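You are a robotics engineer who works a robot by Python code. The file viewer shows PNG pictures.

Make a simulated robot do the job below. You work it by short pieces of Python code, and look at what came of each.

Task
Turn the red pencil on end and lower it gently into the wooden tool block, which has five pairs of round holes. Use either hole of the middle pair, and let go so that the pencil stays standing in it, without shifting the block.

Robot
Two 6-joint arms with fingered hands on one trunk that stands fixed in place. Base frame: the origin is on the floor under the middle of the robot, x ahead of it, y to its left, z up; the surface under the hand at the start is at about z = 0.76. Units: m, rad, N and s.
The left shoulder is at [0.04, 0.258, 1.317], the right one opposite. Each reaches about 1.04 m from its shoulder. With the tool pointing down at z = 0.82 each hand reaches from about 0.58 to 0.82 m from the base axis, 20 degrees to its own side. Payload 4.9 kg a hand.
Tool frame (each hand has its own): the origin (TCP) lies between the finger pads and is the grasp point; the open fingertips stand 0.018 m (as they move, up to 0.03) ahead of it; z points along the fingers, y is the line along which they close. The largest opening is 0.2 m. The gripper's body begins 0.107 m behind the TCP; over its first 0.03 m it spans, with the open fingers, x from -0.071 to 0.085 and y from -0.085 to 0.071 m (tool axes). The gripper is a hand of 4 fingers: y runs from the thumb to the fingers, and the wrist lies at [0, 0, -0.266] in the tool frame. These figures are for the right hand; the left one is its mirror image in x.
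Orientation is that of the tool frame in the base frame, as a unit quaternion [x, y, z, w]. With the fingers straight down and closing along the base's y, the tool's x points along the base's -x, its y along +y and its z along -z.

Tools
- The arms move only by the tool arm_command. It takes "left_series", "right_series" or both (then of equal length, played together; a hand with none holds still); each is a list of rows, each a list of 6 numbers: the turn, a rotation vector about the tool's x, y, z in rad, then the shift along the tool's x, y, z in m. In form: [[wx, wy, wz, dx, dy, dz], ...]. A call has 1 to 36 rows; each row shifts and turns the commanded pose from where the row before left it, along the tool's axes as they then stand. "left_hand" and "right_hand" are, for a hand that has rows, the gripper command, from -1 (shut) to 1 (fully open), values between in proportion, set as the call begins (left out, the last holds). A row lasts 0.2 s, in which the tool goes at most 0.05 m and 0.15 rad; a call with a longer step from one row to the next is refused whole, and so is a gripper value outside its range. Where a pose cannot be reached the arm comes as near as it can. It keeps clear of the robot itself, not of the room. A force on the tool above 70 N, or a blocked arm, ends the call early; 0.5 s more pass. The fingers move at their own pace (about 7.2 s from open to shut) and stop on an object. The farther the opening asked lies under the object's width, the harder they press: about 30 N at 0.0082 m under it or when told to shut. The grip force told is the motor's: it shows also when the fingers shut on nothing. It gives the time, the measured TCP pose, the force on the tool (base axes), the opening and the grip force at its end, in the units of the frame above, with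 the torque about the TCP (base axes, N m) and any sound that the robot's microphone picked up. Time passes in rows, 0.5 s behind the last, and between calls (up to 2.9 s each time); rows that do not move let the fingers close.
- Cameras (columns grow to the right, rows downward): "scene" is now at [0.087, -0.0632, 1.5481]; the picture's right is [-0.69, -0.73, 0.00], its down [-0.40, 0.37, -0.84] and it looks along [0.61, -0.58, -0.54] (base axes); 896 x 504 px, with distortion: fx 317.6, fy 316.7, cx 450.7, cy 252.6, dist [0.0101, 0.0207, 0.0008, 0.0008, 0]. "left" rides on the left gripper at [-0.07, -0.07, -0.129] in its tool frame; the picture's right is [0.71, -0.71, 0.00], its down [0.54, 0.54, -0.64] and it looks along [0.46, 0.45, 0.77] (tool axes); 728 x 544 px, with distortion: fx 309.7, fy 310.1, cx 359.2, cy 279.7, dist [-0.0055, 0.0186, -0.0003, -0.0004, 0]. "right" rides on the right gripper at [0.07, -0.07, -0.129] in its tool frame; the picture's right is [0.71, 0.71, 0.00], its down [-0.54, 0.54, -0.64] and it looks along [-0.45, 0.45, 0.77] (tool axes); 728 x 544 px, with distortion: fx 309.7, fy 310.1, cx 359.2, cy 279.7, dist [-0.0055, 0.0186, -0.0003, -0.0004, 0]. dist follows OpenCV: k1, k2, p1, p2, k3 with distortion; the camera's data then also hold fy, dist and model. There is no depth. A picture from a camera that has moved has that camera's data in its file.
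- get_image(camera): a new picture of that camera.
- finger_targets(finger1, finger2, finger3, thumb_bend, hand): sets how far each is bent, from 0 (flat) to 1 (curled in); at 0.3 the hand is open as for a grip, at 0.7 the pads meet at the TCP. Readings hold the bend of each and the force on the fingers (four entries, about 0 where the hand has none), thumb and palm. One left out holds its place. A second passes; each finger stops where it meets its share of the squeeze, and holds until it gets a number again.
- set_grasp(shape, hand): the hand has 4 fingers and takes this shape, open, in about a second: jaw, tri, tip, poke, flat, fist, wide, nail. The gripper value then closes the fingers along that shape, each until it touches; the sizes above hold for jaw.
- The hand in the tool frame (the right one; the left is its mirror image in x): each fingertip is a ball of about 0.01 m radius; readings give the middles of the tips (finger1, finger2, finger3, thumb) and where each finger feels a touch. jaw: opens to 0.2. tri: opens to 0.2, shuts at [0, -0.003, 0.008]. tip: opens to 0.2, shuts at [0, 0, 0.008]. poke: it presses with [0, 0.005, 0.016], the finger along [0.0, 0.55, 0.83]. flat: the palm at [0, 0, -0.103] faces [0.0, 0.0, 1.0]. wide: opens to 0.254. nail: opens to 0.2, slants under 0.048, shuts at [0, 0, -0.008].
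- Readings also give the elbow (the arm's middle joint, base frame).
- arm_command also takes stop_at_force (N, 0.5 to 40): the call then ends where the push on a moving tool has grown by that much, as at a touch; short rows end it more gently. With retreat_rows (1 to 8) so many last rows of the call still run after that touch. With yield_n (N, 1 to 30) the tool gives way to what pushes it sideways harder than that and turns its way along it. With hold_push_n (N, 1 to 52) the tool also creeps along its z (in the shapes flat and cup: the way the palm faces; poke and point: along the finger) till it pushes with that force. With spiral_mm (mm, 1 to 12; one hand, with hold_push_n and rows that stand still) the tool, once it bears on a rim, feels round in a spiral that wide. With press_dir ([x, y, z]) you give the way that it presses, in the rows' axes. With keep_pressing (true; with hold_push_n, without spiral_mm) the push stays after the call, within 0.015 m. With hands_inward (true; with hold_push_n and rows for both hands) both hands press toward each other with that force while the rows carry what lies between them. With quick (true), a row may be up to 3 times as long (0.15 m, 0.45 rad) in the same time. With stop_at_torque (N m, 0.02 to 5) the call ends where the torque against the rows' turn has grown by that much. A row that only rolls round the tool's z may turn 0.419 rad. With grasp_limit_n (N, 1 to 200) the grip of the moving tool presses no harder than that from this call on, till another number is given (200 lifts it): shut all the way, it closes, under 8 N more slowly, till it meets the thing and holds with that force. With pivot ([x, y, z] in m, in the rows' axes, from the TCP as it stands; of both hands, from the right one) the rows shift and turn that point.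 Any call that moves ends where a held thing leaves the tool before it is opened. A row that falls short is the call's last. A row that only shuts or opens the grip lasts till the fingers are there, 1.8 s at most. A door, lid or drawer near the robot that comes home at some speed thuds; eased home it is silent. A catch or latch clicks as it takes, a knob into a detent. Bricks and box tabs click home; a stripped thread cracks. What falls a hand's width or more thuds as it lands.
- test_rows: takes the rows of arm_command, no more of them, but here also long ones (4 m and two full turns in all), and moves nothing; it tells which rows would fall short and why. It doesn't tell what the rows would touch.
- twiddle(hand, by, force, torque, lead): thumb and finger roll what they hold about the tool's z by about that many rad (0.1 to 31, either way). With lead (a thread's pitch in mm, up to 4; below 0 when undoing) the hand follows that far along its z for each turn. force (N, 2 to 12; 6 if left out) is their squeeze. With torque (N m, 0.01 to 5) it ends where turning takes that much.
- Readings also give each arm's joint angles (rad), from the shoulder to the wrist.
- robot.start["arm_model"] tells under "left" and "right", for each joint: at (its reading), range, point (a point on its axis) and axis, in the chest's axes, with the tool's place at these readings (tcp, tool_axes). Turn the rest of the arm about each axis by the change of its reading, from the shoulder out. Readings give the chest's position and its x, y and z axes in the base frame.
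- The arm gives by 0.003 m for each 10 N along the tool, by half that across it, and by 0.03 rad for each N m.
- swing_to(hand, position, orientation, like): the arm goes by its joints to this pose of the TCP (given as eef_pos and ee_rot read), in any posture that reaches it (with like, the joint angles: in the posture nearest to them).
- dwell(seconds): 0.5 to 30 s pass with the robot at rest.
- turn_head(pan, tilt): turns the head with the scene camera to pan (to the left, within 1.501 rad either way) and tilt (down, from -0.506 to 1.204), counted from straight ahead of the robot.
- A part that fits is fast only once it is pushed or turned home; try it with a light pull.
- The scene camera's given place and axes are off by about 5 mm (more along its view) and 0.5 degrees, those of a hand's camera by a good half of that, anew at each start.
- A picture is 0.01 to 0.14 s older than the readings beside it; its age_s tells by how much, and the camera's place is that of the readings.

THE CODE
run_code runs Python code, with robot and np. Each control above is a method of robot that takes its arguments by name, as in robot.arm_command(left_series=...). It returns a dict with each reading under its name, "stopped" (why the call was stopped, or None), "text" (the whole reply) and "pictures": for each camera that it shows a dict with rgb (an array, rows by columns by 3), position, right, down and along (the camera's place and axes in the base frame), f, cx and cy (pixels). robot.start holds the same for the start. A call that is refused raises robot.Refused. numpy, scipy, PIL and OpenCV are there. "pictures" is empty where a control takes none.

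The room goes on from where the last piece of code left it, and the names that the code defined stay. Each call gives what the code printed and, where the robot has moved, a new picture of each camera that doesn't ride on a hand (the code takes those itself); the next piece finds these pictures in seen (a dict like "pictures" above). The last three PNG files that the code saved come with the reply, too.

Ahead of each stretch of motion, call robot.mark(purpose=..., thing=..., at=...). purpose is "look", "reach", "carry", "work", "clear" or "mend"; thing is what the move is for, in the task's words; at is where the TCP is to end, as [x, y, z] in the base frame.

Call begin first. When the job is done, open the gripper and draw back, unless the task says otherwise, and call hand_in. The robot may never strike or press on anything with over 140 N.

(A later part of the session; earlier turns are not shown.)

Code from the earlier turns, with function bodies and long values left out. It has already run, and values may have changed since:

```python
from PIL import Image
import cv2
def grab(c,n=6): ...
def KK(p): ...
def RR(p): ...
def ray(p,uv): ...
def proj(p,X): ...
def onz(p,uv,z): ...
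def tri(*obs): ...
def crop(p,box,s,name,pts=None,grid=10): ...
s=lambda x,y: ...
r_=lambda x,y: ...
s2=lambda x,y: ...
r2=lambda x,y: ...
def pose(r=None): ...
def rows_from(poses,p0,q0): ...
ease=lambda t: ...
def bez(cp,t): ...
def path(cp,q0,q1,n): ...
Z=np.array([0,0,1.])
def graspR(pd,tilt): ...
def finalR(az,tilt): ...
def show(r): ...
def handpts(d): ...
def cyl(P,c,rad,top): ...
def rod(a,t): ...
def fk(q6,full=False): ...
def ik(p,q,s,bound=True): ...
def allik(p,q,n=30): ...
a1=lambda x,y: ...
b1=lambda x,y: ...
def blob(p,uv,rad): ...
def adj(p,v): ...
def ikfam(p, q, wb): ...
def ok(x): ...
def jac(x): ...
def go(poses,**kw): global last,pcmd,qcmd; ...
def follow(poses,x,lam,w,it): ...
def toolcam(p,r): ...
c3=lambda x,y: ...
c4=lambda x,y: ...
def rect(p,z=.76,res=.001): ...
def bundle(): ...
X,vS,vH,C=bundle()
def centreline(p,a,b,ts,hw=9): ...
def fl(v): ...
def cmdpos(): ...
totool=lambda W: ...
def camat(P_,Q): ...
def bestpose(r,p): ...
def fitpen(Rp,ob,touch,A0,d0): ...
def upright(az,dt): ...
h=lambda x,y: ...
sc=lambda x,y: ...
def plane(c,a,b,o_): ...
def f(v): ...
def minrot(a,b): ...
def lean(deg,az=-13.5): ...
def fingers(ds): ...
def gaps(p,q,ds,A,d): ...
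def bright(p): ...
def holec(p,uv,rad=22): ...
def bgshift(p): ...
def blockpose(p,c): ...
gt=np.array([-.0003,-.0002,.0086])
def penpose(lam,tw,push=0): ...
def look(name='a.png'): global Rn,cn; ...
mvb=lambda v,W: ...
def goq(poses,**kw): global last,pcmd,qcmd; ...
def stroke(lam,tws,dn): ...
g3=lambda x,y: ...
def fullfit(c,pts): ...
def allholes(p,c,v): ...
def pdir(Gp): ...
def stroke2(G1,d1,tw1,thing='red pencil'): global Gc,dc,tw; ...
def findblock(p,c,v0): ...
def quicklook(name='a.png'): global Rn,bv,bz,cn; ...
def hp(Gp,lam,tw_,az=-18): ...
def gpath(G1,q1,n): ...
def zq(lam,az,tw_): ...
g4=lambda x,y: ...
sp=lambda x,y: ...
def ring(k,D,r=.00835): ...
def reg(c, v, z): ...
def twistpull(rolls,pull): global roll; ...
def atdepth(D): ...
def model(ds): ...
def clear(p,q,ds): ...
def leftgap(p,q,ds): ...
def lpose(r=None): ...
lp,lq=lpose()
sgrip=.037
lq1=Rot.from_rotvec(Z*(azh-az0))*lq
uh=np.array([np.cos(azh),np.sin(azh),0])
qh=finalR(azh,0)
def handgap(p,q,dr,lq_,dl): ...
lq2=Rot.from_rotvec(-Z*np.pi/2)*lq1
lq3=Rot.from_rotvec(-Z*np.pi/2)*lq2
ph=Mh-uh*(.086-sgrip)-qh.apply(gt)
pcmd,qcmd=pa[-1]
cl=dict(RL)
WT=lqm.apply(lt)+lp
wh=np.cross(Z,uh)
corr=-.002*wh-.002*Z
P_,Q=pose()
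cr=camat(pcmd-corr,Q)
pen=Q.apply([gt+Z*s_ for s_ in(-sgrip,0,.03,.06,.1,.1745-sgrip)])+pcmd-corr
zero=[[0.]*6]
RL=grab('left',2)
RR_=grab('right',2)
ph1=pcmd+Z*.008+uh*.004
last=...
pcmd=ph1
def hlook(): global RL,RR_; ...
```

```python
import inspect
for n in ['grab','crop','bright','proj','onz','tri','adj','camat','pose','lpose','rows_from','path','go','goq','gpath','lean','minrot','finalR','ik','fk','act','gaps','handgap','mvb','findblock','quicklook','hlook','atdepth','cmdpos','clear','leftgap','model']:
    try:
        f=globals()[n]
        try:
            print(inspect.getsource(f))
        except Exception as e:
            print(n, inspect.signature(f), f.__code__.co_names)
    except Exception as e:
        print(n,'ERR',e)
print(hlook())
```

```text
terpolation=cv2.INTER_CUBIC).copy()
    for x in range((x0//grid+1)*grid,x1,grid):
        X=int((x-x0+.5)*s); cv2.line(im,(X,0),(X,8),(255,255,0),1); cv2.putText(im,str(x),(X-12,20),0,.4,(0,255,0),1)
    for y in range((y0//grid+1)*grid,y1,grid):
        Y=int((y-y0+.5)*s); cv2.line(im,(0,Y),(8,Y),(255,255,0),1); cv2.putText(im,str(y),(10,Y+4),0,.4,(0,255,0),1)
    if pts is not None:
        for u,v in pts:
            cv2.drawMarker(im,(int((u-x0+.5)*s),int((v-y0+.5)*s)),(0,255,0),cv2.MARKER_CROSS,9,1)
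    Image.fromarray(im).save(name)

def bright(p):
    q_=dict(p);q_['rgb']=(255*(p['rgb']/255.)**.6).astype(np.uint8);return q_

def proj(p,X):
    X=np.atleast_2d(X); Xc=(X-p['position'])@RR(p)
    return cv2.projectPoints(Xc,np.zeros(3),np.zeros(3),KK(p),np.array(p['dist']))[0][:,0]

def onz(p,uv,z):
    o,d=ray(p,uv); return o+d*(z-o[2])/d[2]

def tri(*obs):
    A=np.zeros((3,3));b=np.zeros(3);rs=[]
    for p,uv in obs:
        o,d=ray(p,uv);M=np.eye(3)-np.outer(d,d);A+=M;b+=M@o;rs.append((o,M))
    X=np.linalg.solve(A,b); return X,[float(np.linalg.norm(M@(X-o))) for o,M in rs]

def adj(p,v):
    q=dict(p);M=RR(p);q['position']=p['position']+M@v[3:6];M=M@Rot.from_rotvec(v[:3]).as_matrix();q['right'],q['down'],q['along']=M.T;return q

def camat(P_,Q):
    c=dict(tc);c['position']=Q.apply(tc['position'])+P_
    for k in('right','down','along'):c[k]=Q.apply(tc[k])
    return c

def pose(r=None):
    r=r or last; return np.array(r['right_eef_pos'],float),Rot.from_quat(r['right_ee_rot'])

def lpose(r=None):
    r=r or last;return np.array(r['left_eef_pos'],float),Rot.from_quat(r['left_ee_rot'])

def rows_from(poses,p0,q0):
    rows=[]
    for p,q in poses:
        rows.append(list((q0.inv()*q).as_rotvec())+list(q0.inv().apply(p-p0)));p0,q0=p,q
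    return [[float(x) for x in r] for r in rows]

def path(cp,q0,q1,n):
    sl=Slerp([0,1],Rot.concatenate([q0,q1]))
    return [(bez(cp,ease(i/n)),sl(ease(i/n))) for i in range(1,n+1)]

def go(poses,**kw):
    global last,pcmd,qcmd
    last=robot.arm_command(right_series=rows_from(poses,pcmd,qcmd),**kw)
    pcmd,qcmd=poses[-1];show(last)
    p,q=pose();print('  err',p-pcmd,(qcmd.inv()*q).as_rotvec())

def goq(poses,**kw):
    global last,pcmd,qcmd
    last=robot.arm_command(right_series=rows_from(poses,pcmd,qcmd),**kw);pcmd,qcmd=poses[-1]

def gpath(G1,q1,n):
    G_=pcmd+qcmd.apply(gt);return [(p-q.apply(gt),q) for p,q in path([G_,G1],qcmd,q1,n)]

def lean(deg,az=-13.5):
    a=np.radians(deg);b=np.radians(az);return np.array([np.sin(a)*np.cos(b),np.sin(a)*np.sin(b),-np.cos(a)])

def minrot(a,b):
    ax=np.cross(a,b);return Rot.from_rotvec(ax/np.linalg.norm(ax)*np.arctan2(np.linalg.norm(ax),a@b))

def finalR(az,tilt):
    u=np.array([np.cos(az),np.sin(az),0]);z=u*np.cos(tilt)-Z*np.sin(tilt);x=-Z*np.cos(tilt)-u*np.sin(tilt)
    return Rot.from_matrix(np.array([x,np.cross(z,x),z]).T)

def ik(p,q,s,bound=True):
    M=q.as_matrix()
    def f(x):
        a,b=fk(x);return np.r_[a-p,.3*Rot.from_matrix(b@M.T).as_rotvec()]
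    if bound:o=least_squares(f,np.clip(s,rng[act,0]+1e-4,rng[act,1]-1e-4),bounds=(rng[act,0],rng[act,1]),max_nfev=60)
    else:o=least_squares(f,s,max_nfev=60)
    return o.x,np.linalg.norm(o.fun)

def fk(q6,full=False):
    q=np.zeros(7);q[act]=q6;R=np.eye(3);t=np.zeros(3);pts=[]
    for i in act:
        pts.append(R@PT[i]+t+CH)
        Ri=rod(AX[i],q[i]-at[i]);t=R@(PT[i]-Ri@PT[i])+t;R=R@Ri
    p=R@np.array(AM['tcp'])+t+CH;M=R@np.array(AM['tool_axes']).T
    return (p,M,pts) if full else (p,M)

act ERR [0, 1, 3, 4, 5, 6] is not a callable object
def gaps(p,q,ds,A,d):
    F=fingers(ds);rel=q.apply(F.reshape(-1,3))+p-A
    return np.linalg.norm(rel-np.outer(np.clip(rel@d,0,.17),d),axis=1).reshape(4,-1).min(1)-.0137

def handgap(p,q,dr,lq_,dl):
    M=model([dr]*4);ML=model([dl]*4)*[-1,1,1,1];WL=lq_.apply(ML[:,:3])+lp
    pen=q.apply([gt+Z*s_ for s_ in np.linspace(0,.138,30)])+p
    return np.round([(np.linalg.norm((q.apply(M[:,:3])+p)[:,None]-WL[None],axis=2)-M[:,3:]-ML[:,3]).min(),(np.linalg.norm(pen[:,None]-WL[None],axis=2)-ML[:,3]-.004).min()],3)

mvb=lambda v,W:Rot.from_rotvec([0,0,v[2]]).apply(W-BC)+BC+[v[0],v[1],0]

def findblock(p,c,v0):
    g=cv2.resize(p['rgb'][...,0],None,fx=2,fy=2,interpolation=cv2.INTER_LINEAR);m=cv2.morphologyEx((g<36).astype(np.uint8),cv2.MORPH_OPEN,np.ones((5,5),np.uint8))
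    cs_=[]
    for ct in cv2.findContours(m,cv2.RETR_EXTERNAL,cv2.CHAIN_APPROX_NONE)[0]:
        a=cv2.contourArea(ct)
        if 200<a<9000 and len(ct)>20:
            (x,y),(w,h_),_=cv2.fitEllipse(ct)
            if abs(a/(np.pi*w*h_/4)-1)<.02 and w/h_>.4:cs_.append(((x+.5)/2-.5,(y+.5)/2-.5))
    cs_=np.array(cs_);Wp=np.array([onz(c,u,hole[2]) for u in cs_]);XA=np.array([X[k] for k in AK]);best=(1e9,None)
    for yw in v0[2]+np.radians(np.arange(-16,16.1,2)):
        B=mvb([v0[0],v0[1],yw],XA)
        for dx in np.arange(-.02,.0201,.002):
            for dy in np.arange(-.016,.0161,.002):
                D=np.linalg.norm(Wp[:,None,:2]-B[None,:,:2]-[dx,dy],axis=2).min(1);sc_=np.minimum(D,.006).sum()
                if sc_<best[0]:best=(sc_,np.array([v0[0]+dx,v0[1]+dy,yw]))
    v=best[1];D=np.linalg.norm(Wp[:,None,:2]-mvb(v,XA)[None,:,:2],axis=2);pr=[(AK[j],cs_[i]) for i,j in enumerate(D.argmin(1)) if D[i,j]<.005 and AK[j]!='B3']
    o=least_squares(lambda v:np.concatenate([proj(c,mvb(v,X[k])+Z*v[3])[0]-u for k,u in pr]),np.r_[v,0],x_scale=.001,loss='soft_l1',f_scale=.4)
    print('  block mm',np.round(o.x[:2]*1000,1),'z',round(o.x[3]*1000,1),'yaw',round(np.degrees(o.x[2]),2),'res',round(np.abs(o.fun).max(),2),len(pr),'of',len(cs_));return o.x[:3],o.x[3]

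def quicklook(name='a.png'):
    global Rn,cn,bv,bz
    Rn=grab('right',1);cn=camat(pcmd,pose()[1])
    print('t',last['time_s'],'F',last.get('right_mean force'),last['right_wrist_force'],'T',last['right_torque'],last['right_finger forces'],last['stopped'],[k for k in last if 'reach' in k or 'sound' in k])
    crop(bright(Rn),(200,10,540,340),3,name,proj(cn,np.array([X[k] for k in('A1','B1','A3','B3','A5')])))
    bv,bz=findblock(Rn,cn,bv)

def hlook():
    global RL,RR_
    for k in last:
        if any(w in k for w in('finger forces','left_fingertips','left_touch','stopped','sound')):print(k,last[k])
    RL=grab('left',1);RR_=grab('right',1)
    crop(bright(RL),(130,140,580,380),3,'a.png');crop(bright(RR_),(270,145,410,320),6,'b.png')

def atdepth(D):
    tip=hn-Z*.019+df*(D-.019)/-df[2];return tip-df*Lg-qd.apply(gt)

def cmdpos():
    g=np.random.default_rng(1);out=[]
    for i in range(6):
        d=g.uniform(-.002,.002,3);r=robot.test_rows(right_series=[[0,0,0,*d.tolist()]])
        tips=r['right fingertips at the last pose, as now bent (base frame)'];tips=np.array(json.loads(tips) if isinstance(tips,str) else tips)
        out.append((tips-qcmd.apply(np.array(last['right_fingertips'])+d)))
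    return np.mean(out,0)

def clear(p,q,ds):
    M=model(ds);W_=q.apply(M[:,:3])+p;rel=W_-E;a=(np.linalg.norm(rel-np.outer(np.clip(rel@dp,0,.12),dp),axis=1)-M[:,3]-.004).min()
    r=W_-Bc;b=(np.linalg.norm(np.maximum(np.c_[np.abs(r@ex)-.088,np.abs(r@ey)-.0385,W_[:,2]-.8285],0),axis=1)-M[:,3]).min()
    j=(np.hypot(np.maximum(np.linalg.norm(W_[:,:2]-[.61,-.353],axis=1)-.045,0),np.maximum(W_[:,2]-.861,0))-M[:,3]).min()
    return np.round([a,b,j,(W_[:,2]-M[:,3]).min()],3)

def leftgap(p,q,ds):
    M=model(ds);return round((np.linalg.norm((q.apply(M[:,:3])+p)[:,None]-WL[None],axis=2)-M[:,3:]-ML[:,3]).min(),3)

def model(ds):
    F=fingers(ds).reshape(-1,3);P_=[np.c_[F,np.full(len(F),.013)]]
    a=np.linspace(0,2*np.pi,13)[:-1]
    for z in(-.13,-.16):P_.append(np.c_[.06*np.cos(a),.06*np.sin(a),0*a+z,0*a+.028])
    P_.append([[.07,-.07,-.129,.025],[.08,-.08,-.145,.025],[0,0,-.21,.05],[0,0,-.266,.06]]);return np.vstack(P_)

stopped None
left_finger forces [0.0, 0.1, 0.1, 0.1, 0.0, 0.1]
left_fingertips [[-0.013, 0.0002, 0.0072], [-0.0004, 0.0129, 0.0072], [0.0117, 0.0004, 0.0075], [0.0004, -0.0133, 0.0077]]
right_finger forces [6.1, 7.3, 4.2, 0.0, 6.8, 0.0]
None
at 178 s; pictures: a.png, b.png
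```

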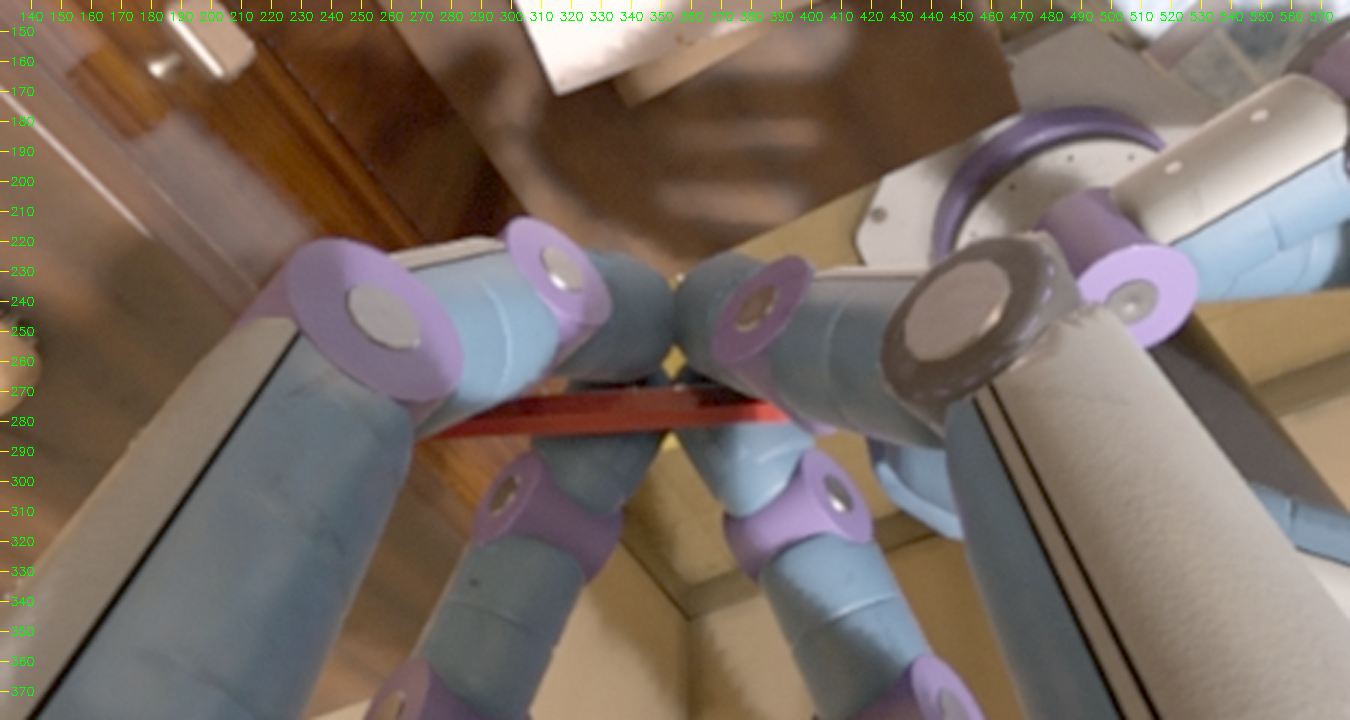

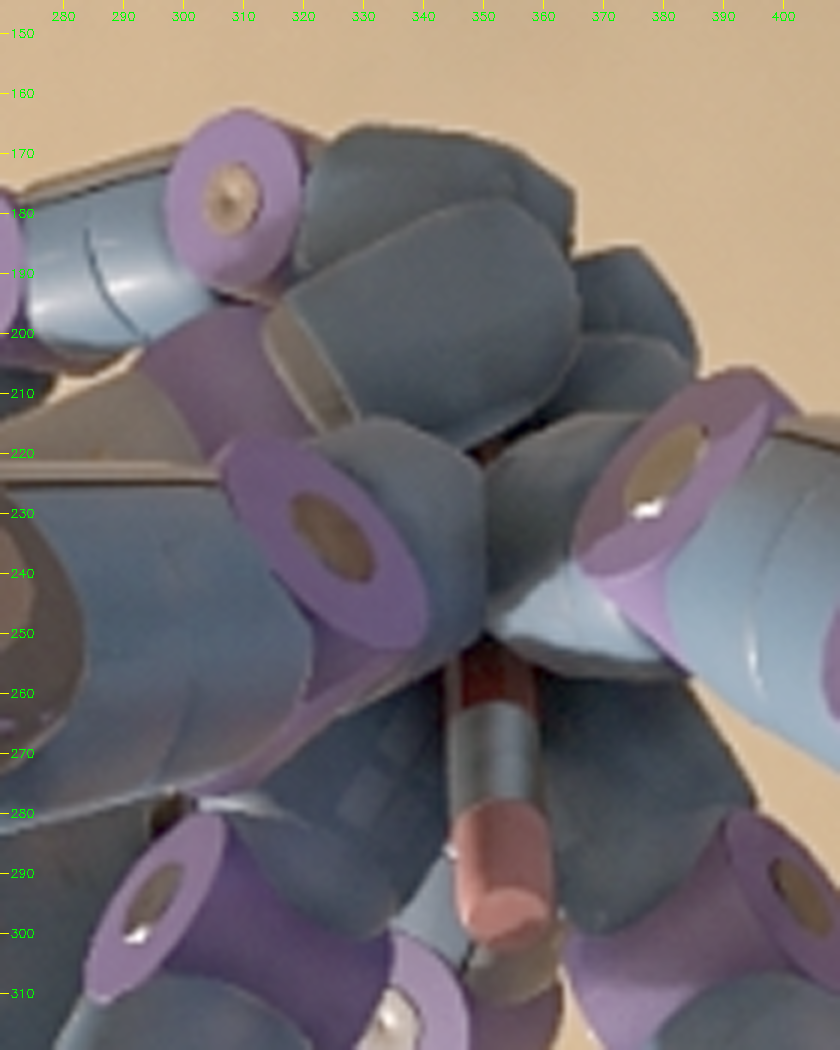

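```python
S=grab('scene',3)
crop(S,(120,270,300,390),7,'a.png')
Image.fromarray(S['rgb']).save('b.png')
print(last['text'])
print(pcmd,lp,uh,wh)
```

```text
time_s: 173.0
left_eef_pos: [0.7368, -0.0141, 1.0925]
left_ee_rot: [0.009, 1.0, -0.001, -0.001]
left_wrist_force: [-0.3, -0.2, 0.6]
left_mean force: [-0.16, -0.08, -0.28]
left_torque: [0.02, 0.01, 0.0]
left_width: 0.01
left_finger_force: 3.0
left_shape: jaw
left_bend: [0.7, 0.69, 0.7, 0.68]
left_finger forces: [0.0, 0.1, 0.1, 0.1, 0.0, 0.1]
left_fingertips: [[-0.013, 0.0002, 0.0072], [-0.0004, 0.0129, 0.0072], [0.0117, 0.0004, 0.0075], [0.0004, -0.0133, 0.0077]]
left_joint angles: [1.258, -0.396, 0.0, 0.668, 0.89, -2.539, 2.901]
left_elbow: [0.3785, 0.1134, 1.2424]
right_eef_pos: [0.696, -0.0517, 1.0924]
right_ee_rot: [-0.263, 0.655, 0.267, 0.656]
right_wrist_force: [0.2, 0.4, -0.2]
right_mean force: [0.15, 0.17, 0.54]
right_torque: [0.02, -0.01, -0.03]
right_width: 0.0006
right_finger_force: 5.3
right_shape: jaw
right_bend: [0.69, 0.69, 0.69, 0.7]
right_finger forces: [6.1, 7.3, 4.2, 0.0, 6.8, 0.0]
right_fingertips: [[0.0114, -0.0005, 0.0087], [-0.0007, 0.011, 0.009], [-0.0116, -0.0006, 0.0077], [-0.0007, -0.0112, 0.0089]]
right_touch: [[0.0041, 0.0003, 0.0091], [0.001, 0.0042, 0.0091], [-0.004, -0.0002, 0.0087], [-0.0008, -0.004, 0.0089]]
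right_joint angles: [0.159, -0.072, 0.0, 1.847, 1.377, -1.025, -2.288]
right_elbow: [0.1305, -0.2319, 0.9548]
left joints allow a turn about the tool's z of: [5.76, 0.0]
right joints allow a turn about the tool's z of: [5.236, -0.698]
chest position: [-0.0003, -0.0001, 1.3173]
chest axes: [[1.0, 0.0, 0.0], [0.0, 1.0, 0.0], [0.0, 0.0, 1.0]]
head pan, tilt: [-0.757, 0.576]
[ 0.6992 -0.0526  1.0914] [ 0.7369 -0.0144  1.0919] [0.7193 0.6947 0.    ] [-0.6947  0.7193  0.    ]
at 181 s; pictures: a.png, b.png
```

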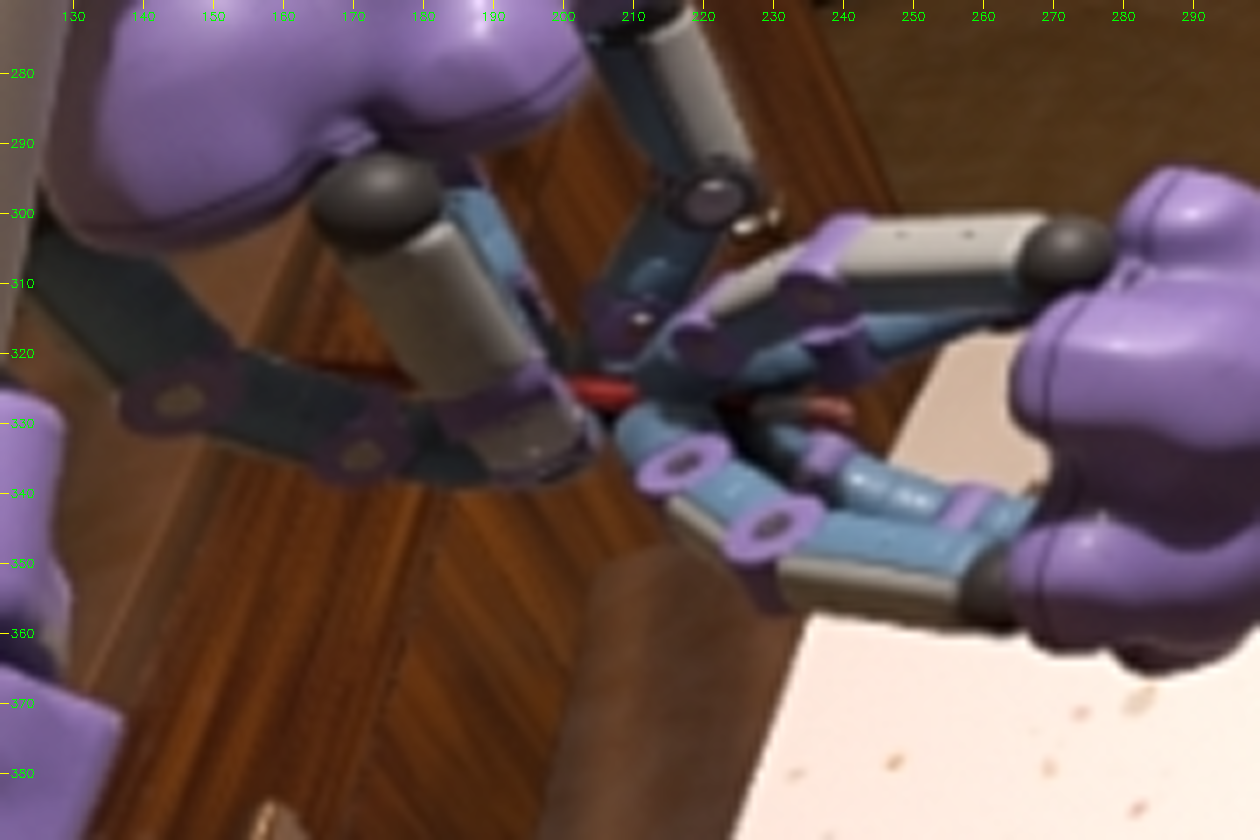

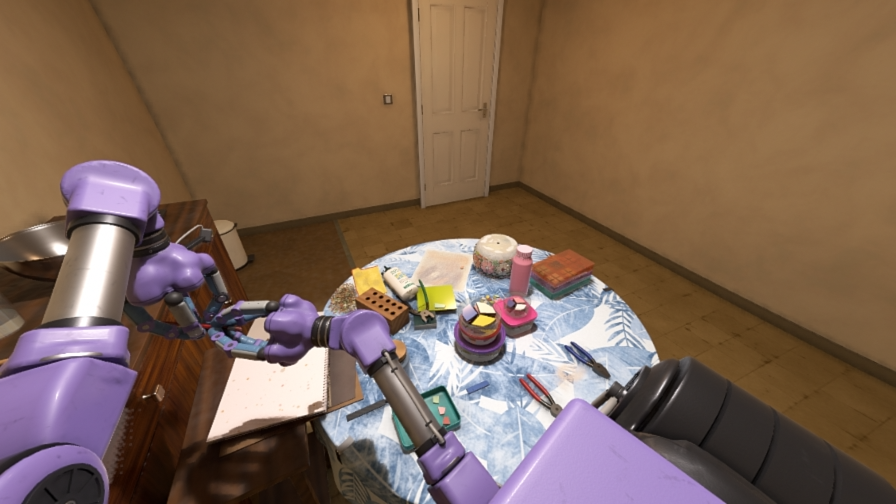

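```python
S0_=S;RL0=RL
robot.mark(purpose='clear',thing='red pencil',at=[float(x) for x in pcmd])
last=robot.arm_command(right_series=zero*3,right_hand=-0.84)
print(last['right_fingertips'],last['time_s'])
hlook()
S=grab('scene',2);crop(S,(120,270,300,390),7,'c.png')
```

```text
[[0.0176, 0.0, 0.0081], [-0.0001, 0.0174, 0.0078], [-0.0181, 0.0004, 0.0083], [0.0005, -0.018, 0.0071]] 182.4
stopped None
left_finger forces [0.0, 0.0, 0.0, 0.0, 0.1, 0.1]
left_fingertips [[-0.0121, 0.0008, 0.0065], [-0.0006, 0.0114, 0.0068], [0.0119, 0.0001, 0.0068], [0.0004, -0.0133, 0.0077]]
right_finger forces [0.1, 0.0, 0.0, 0.0, 0.0, 0.0]
at 184 s; pictures: scene, a.png, b.png, c.png
```

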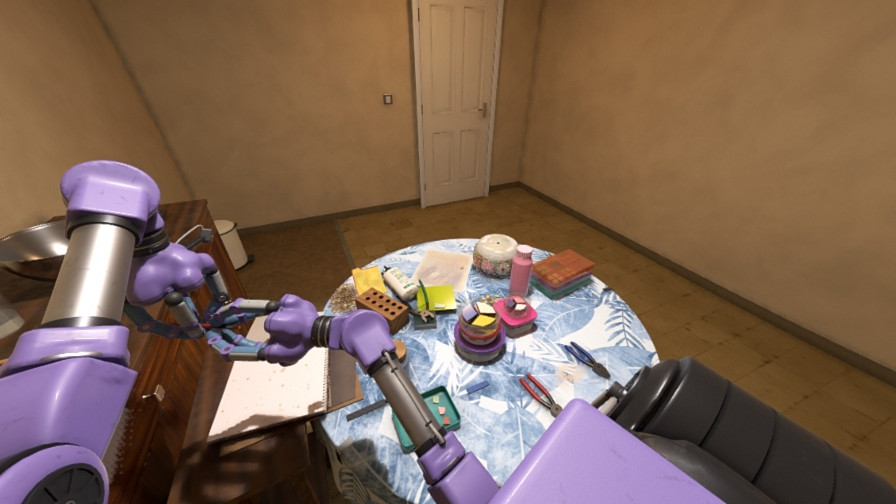

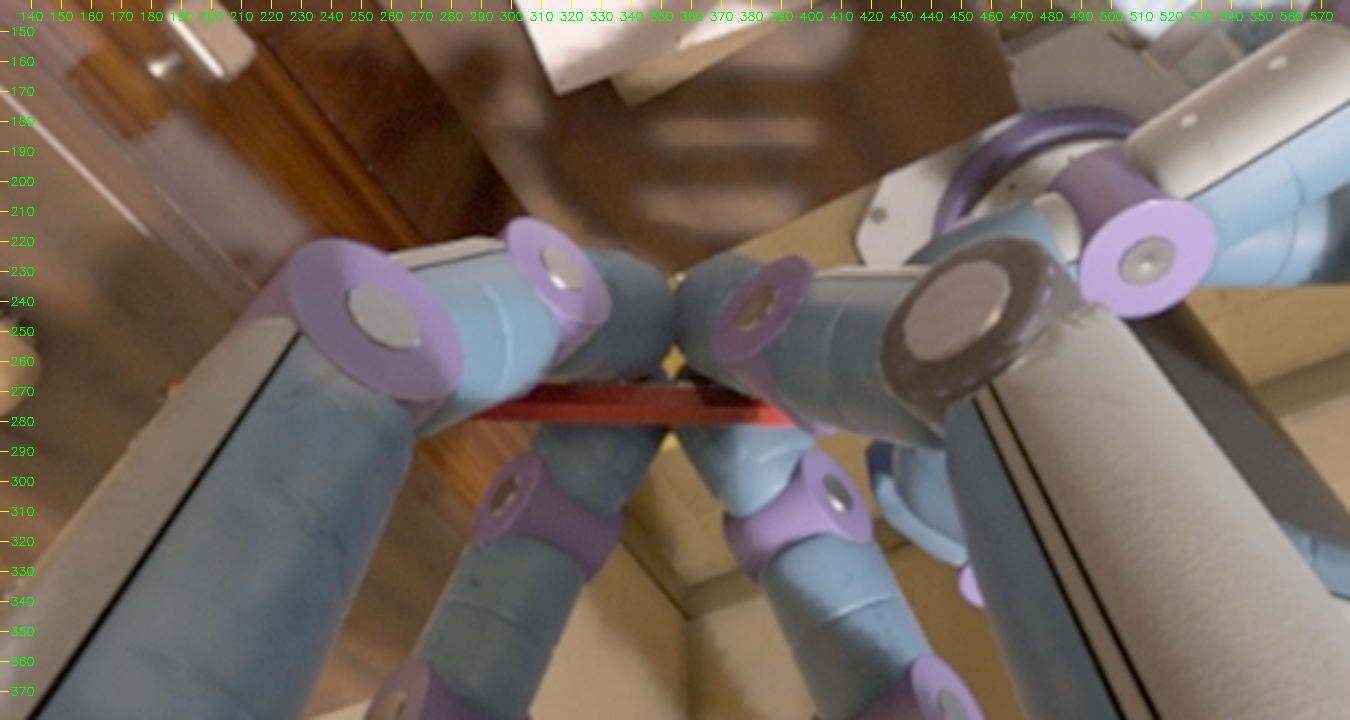

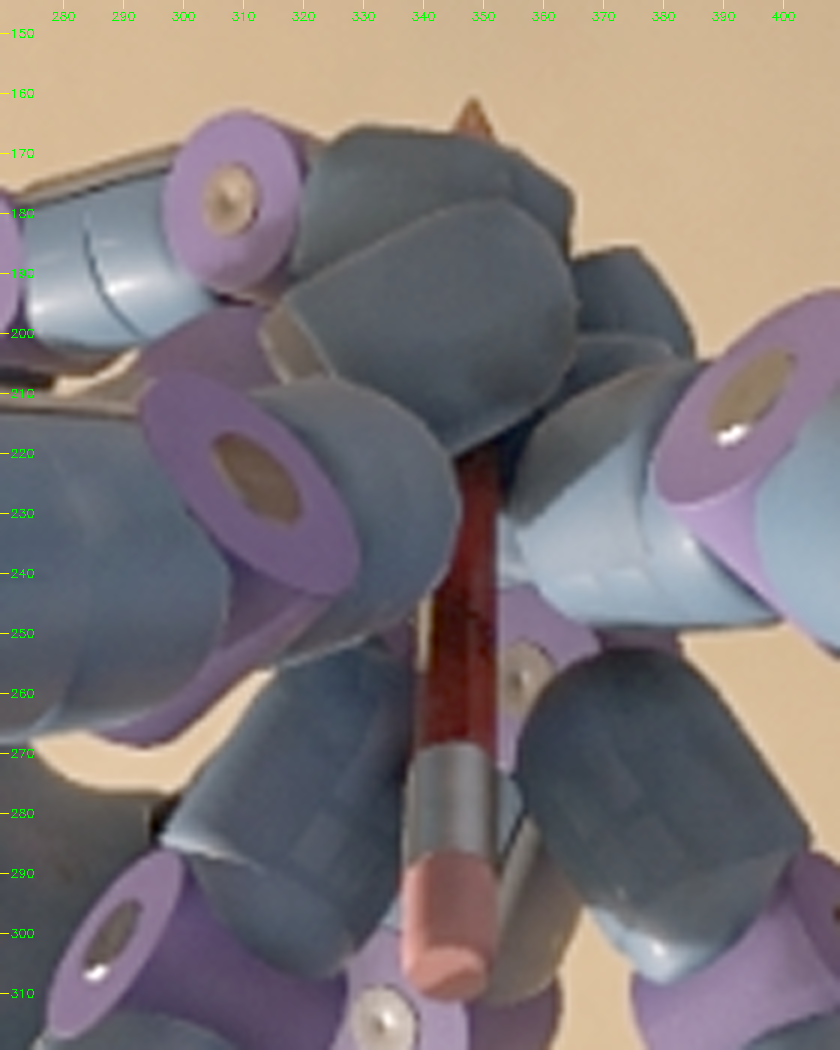

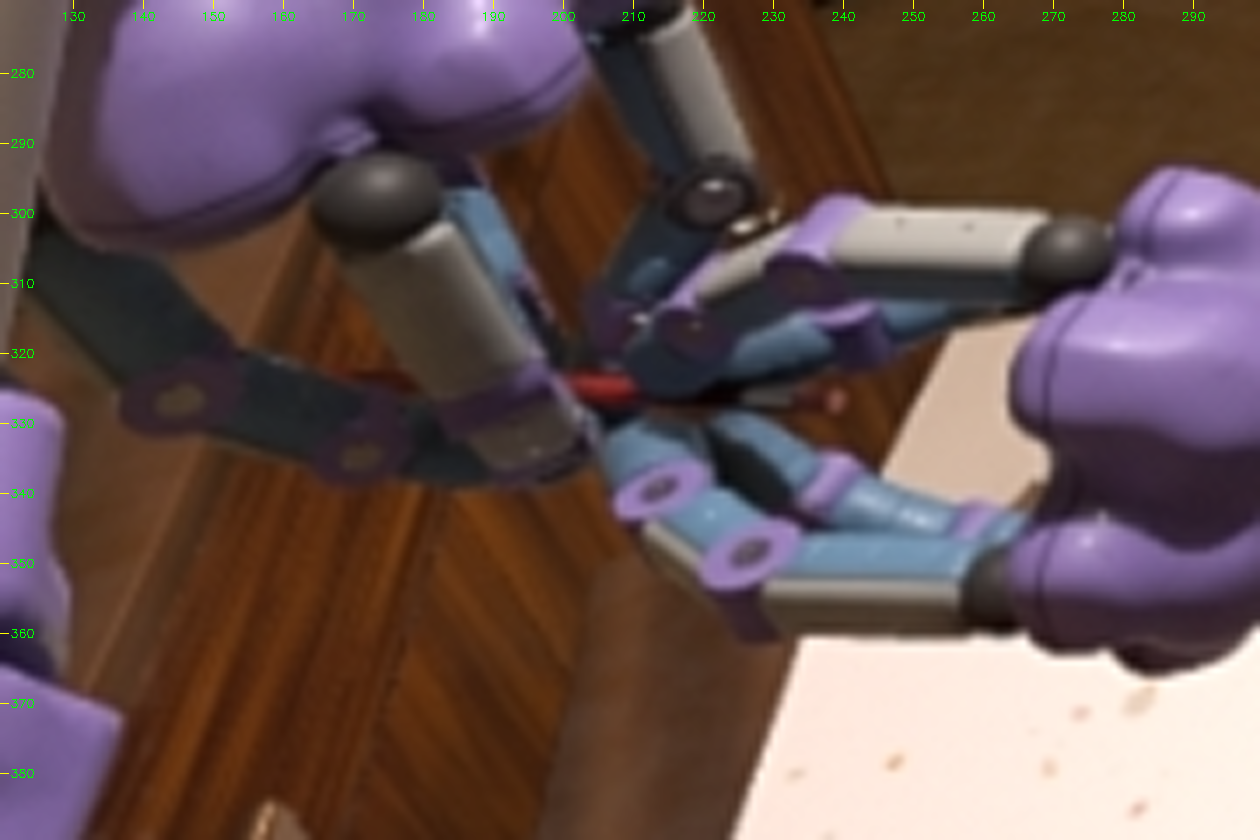

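```python
RL1=RL;RR1=RR_
RL=grab('left',2);RR_=grab('right',2)
crop(bright(RL),(170,250,430,300),5,'a.png');crop(bright(RL1),(170,250,430,300),5,'c.png');crop(bright(RR_),(310,150,390,320),6,'b.png')
cR=camat(*pose())
print(tri((cR,(348,161)),(RL,(184,270))))
print(tri((RR_,(348,161)),(RL,(184,270))))
print(tri((cR,(344.5,307)),(adj(S,vS),(240.5,327))))
print(tri((RR_,(344.5,307)),(S,(240.5,327))))
print(proj(RL,[lp+Z*.002+uh*s for s in(-.082,-.02,0,.02,.0925)]))
print(proj(cR,[lp+Z*.002+uh*s for s in(-.082,-.02,0,.02,.0925)]))
print(pose()[0],lpose()[0])
```

```text
(array([0.8015, 0.0473, 1.0953]), [0.0011120584601020328, 0.0011120584601021783])
(array([0.8034, 0.0435, 1.097 ]), [0.0033328978368491226, 0.00333289783684891])
(array([ 0.6736, -0.0763,  1.0946]), [0.0013349720169355667, 0.0013349720169356333])
(array([ 0.6779, -0.0711,  1.0979]), [0.0009593300047080043, 0.0009593300047081593])
[[516.7607 266.7532]
 [396.702  266.8949]
 [357.9342 266.9341]
 [319.1498 266.9724]
 [178.3429 267.0781]]
[[343.8472 296.4238]
 [347.0107 225.8669]
 [347.7146 210.1436]
 [348.3192 196.6257]
 [349.941  160.2863]]
[ 0.696  -0.0518  1.0922] [ 0.7369 -0.0141  1.0926]
at 187 s; pictures: a.png, c.png, b.png
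```

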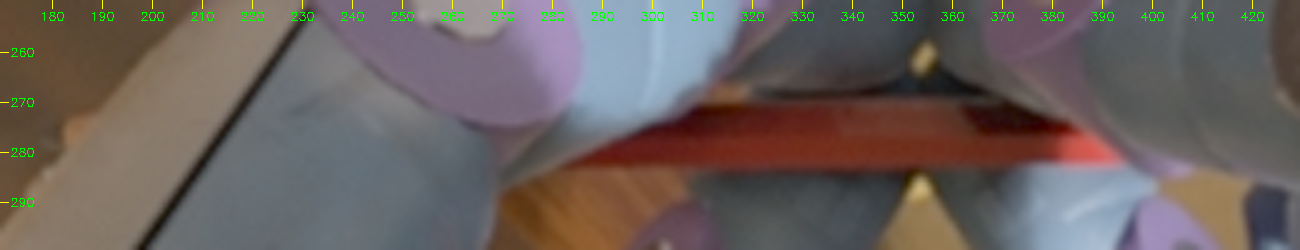

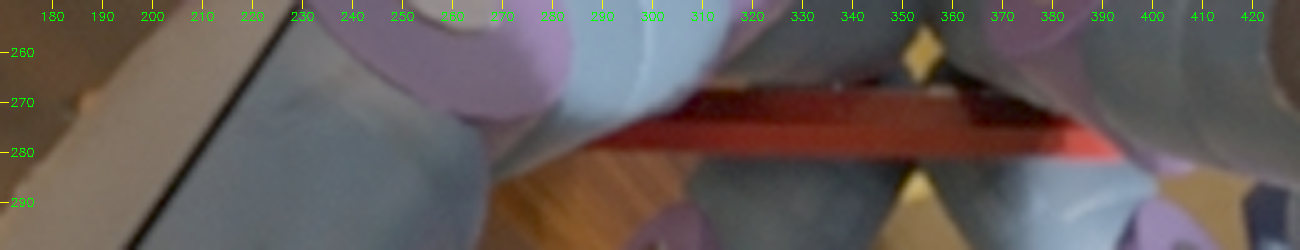

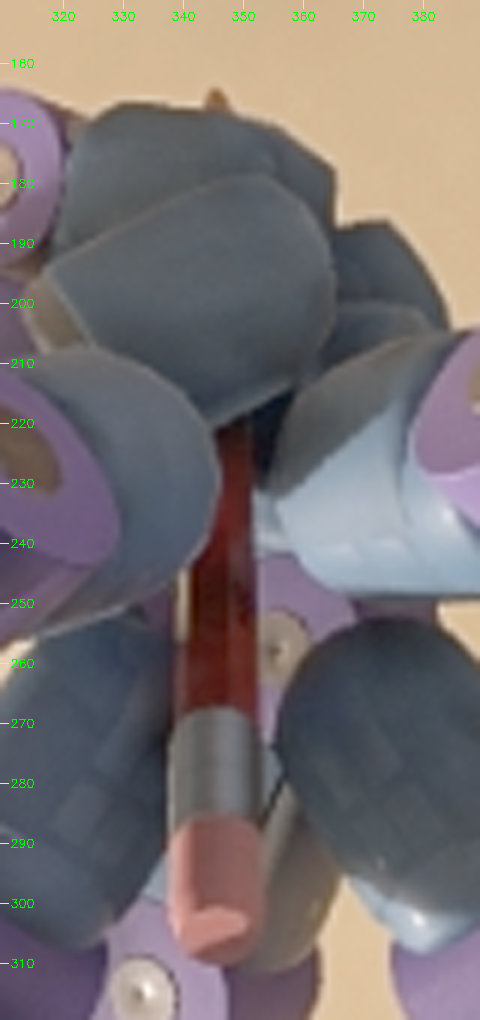

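```python
ims=[]
for i in range(6):
    r=robot.get_image(camera='left');p=r['pictures']['left'];print({k:r[k] for k in r if k in('time_s','left_fingertips','left_width')},p.get('age_s'))
    ims.append(cv2.resize(bright(p)['rgb'][250:295,170:430],None,fx=5,fy=4,interpolation=cv2.INTER_CUBIC))
Image.fromarray(np.vstack(ims)).save('a.png');print(r['text'])
```

```text
{} 0.025
{} 0.042
{} 0.029
{} 0.029
{} 0.04
{} 0.05
taken
at 191 s; pictures: a.png
```

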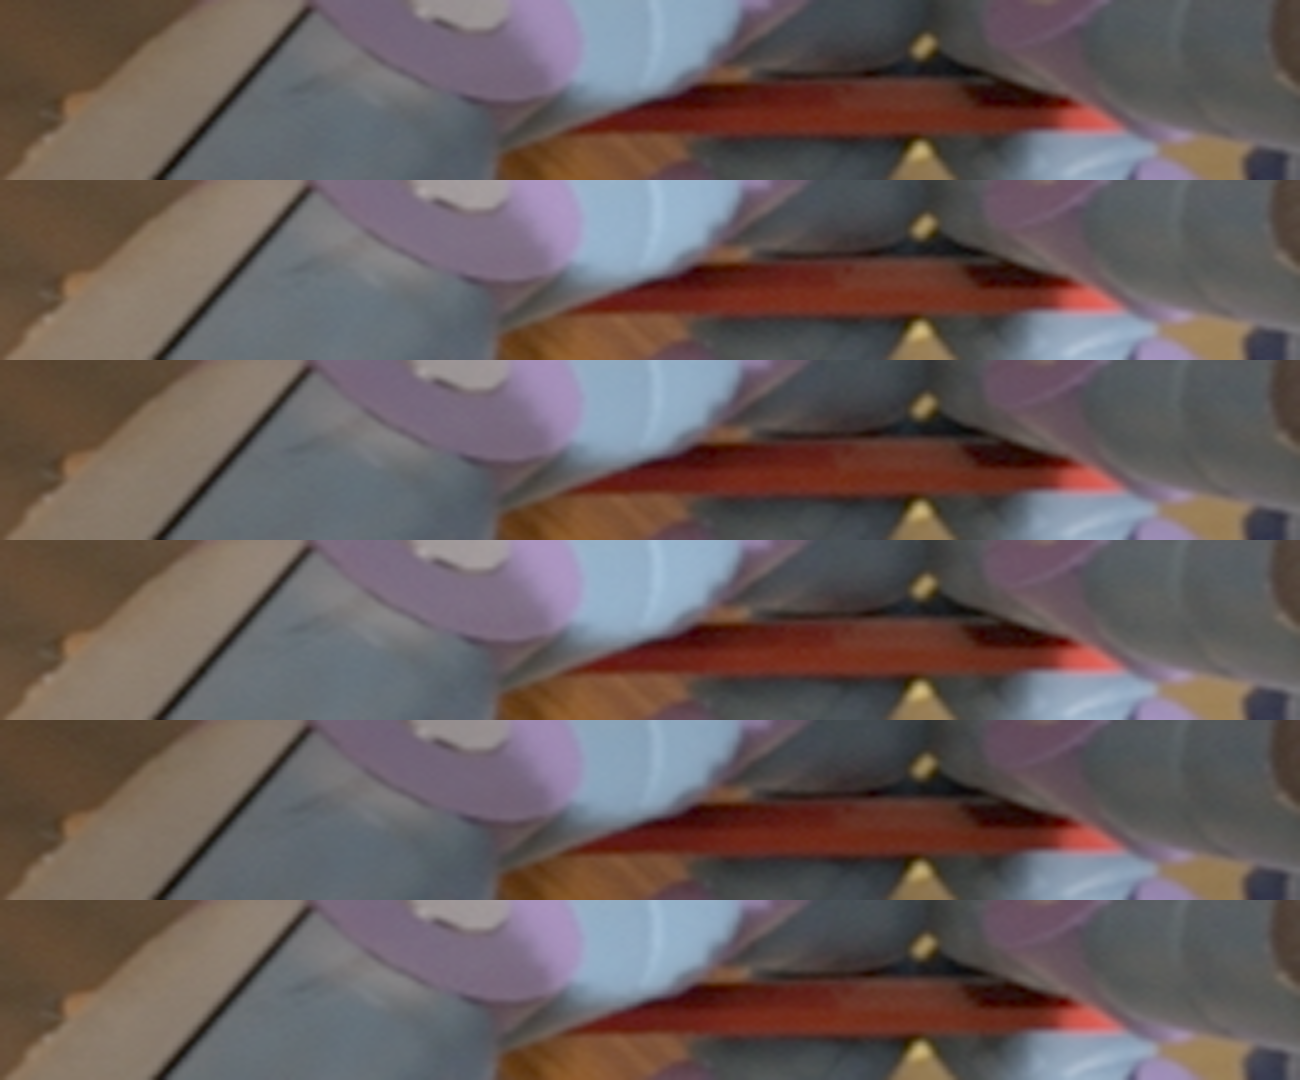

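```python
pb=pcmd-uh*.08+Z*.002
for s,d in((0,.024),(.01,.032),(.03,.035)):print(handgap(pcmd-uh*s,qh,d,lq1,.012))
robot.mark(purpose='clear',thing='red pencil',at=[float(x) for x in pb])
goq([(pcmd,qh)]+path([pcmd,pb],qh,qh,9),right_hand=-0.7)
print(last['right_fingertips'],last['time_s'],pose()[0]-pcmd)
hlook()
S=grab('scene',2);crop(S,(120,270,300,390),7,'c.png')
```

```text
[-0.    -0.006]
[ 0.009 -0.006]
[ 0.027 -0.007]
[[0.024, -0.0001, 0.0091], [0.0003, 0.0239, 0.0083], [-0.0248, -0.0002, 0.0084], [0.0, -0.0234, 0.0075]] 193.6 [-0.001   0.0014  0.0023]
stopped None
left_finger forces [0.1, 0.0, 0.0, 0.1, 0.0, 0.0]
left_fingertips [[-0.0115, -0.0007, 0.0071], [-0.0006, 0.0114, 0.0068], [0.0106, -0.0002, 0.0063], [-0.0001, -0.0115, 0.0068]]
right_finger forces [0.1, 0.0, 0.0, 0.1, 0.0, 0.1]
at 195 s; pictures: scene, a.png, b.png, c.png
```

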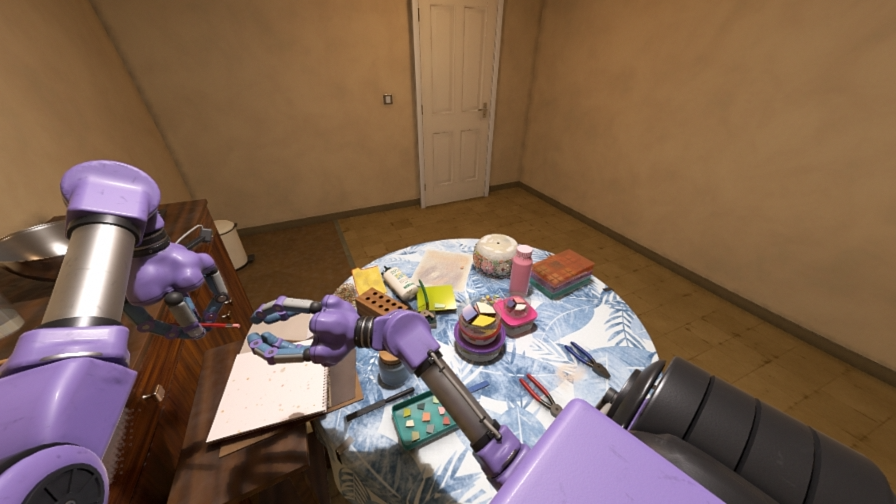

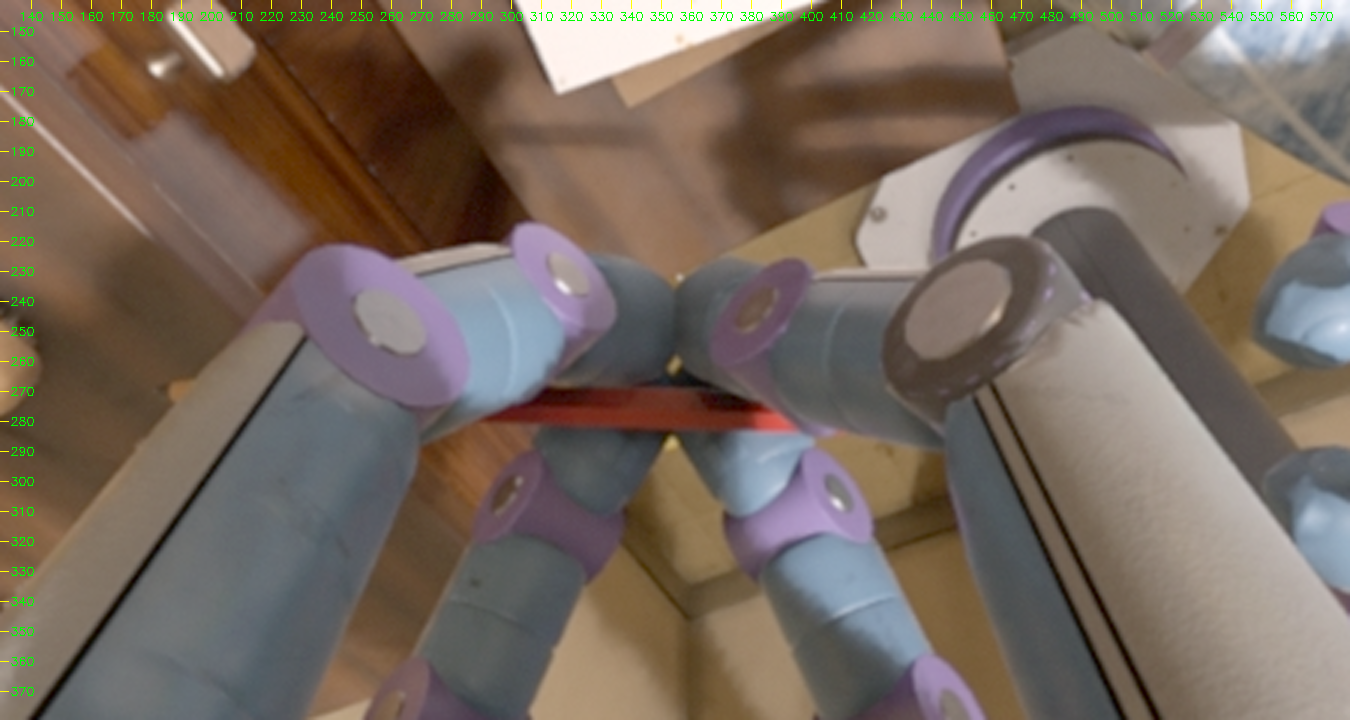

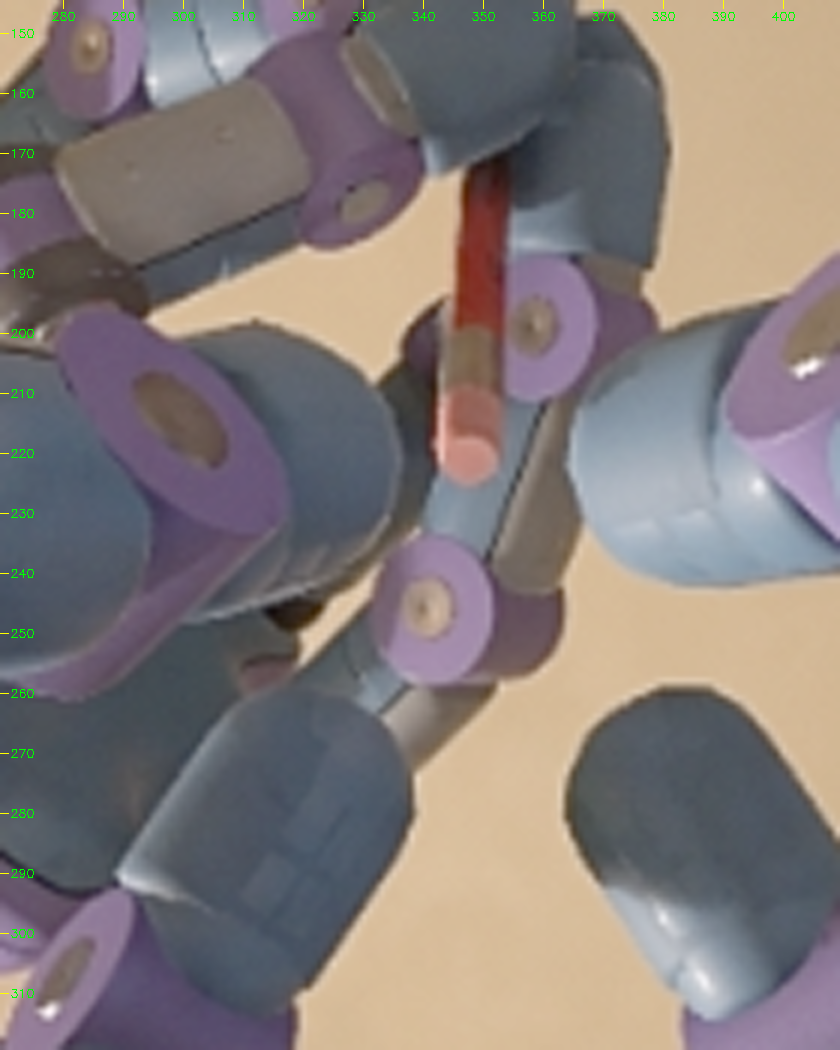

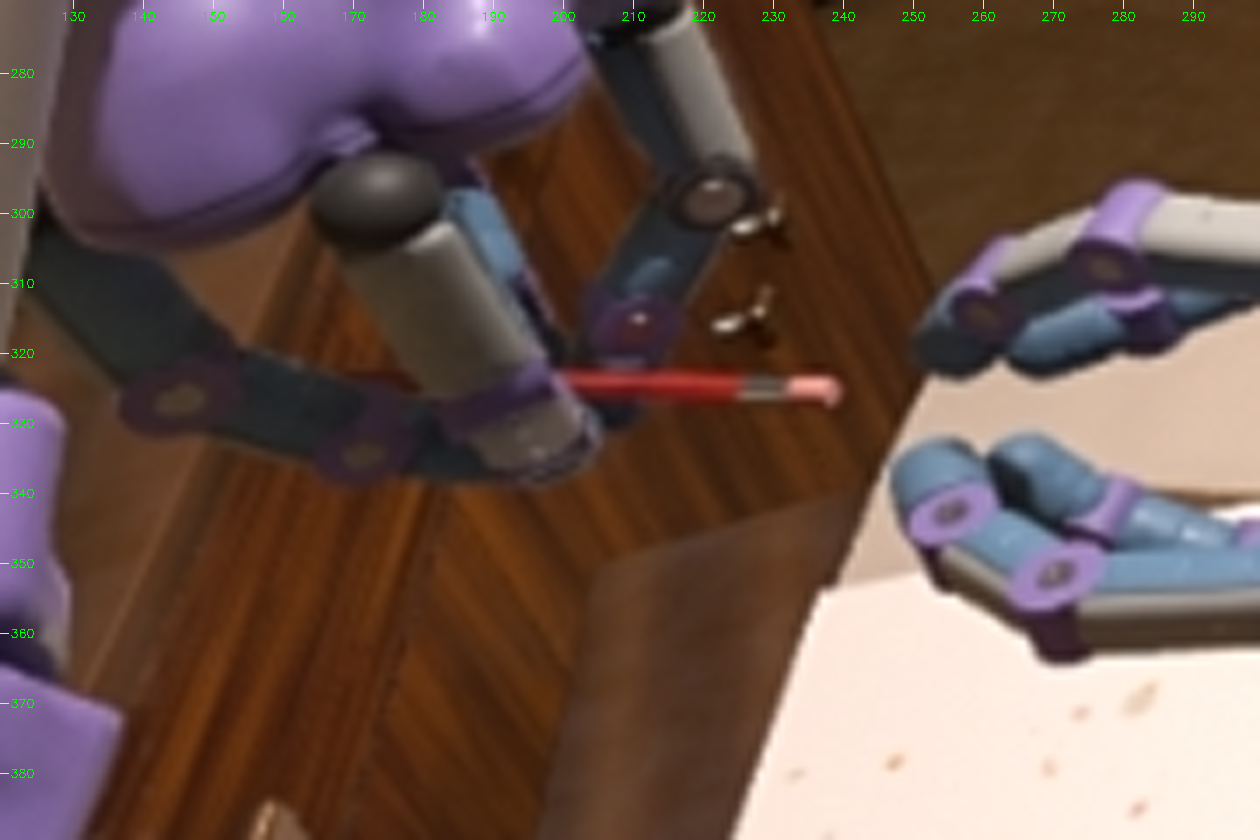

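```python
sg=np.sign(rows_from([(lp,lq2)],lp,lq1)[0][2]);print(rows_from([(lp,lq2)],lp,lq1))
n=32;w=np.array([min(1,(i+.5)/6,(n-i-.5)/6) for i in range(n)]);w=w/w.sum()*np.pi
robot.mark(purpose='work',thing='red pencil',at=[float(x) for x in lp])
last=robot.arm_command(left_series=[[0,0,float(sg*a),0,0,0] for a in w]);lqc=lq3
print(last['stopped'],lpose()[0],(lq3.inv()*lpose()[1]).as_rotvec(),last['right_fingertips'])
hlook()
S=grab('scene',2);crop(S,(120,270,300,390),7,'c.png')
```

```text
[[0.0, 0.0, 1.5707963267948963, 0.0, 0.0, 0.0]]
None [ 0.7365 -0.0153  1.0933] [ 0.004   0.002  -0.0035] [[0.024, -0.0001, 0.0091], [0.0003, 0.0239, 0.0083], [-0.0248, -0.0002, 0.0084], [0.0, -0.0234, 0.0075]]
stopped None
left_finger forces [0.0, 0.0, 0.0, 0.0, 0.0, 0.0]
left_fingertips [[-0.0121, 0.0, 0.0069], [-0.0004, 0.0123, 0.0072], [0.0119, -0.0007, 0.0067], [0.0, -0.0124, 0.0084]]
right_finger forces [0.0, 0.0, 0.0, 0.1, 0.1, 0.0]
at 204 s; pictures: scene, a.png, b.png, c.png
```

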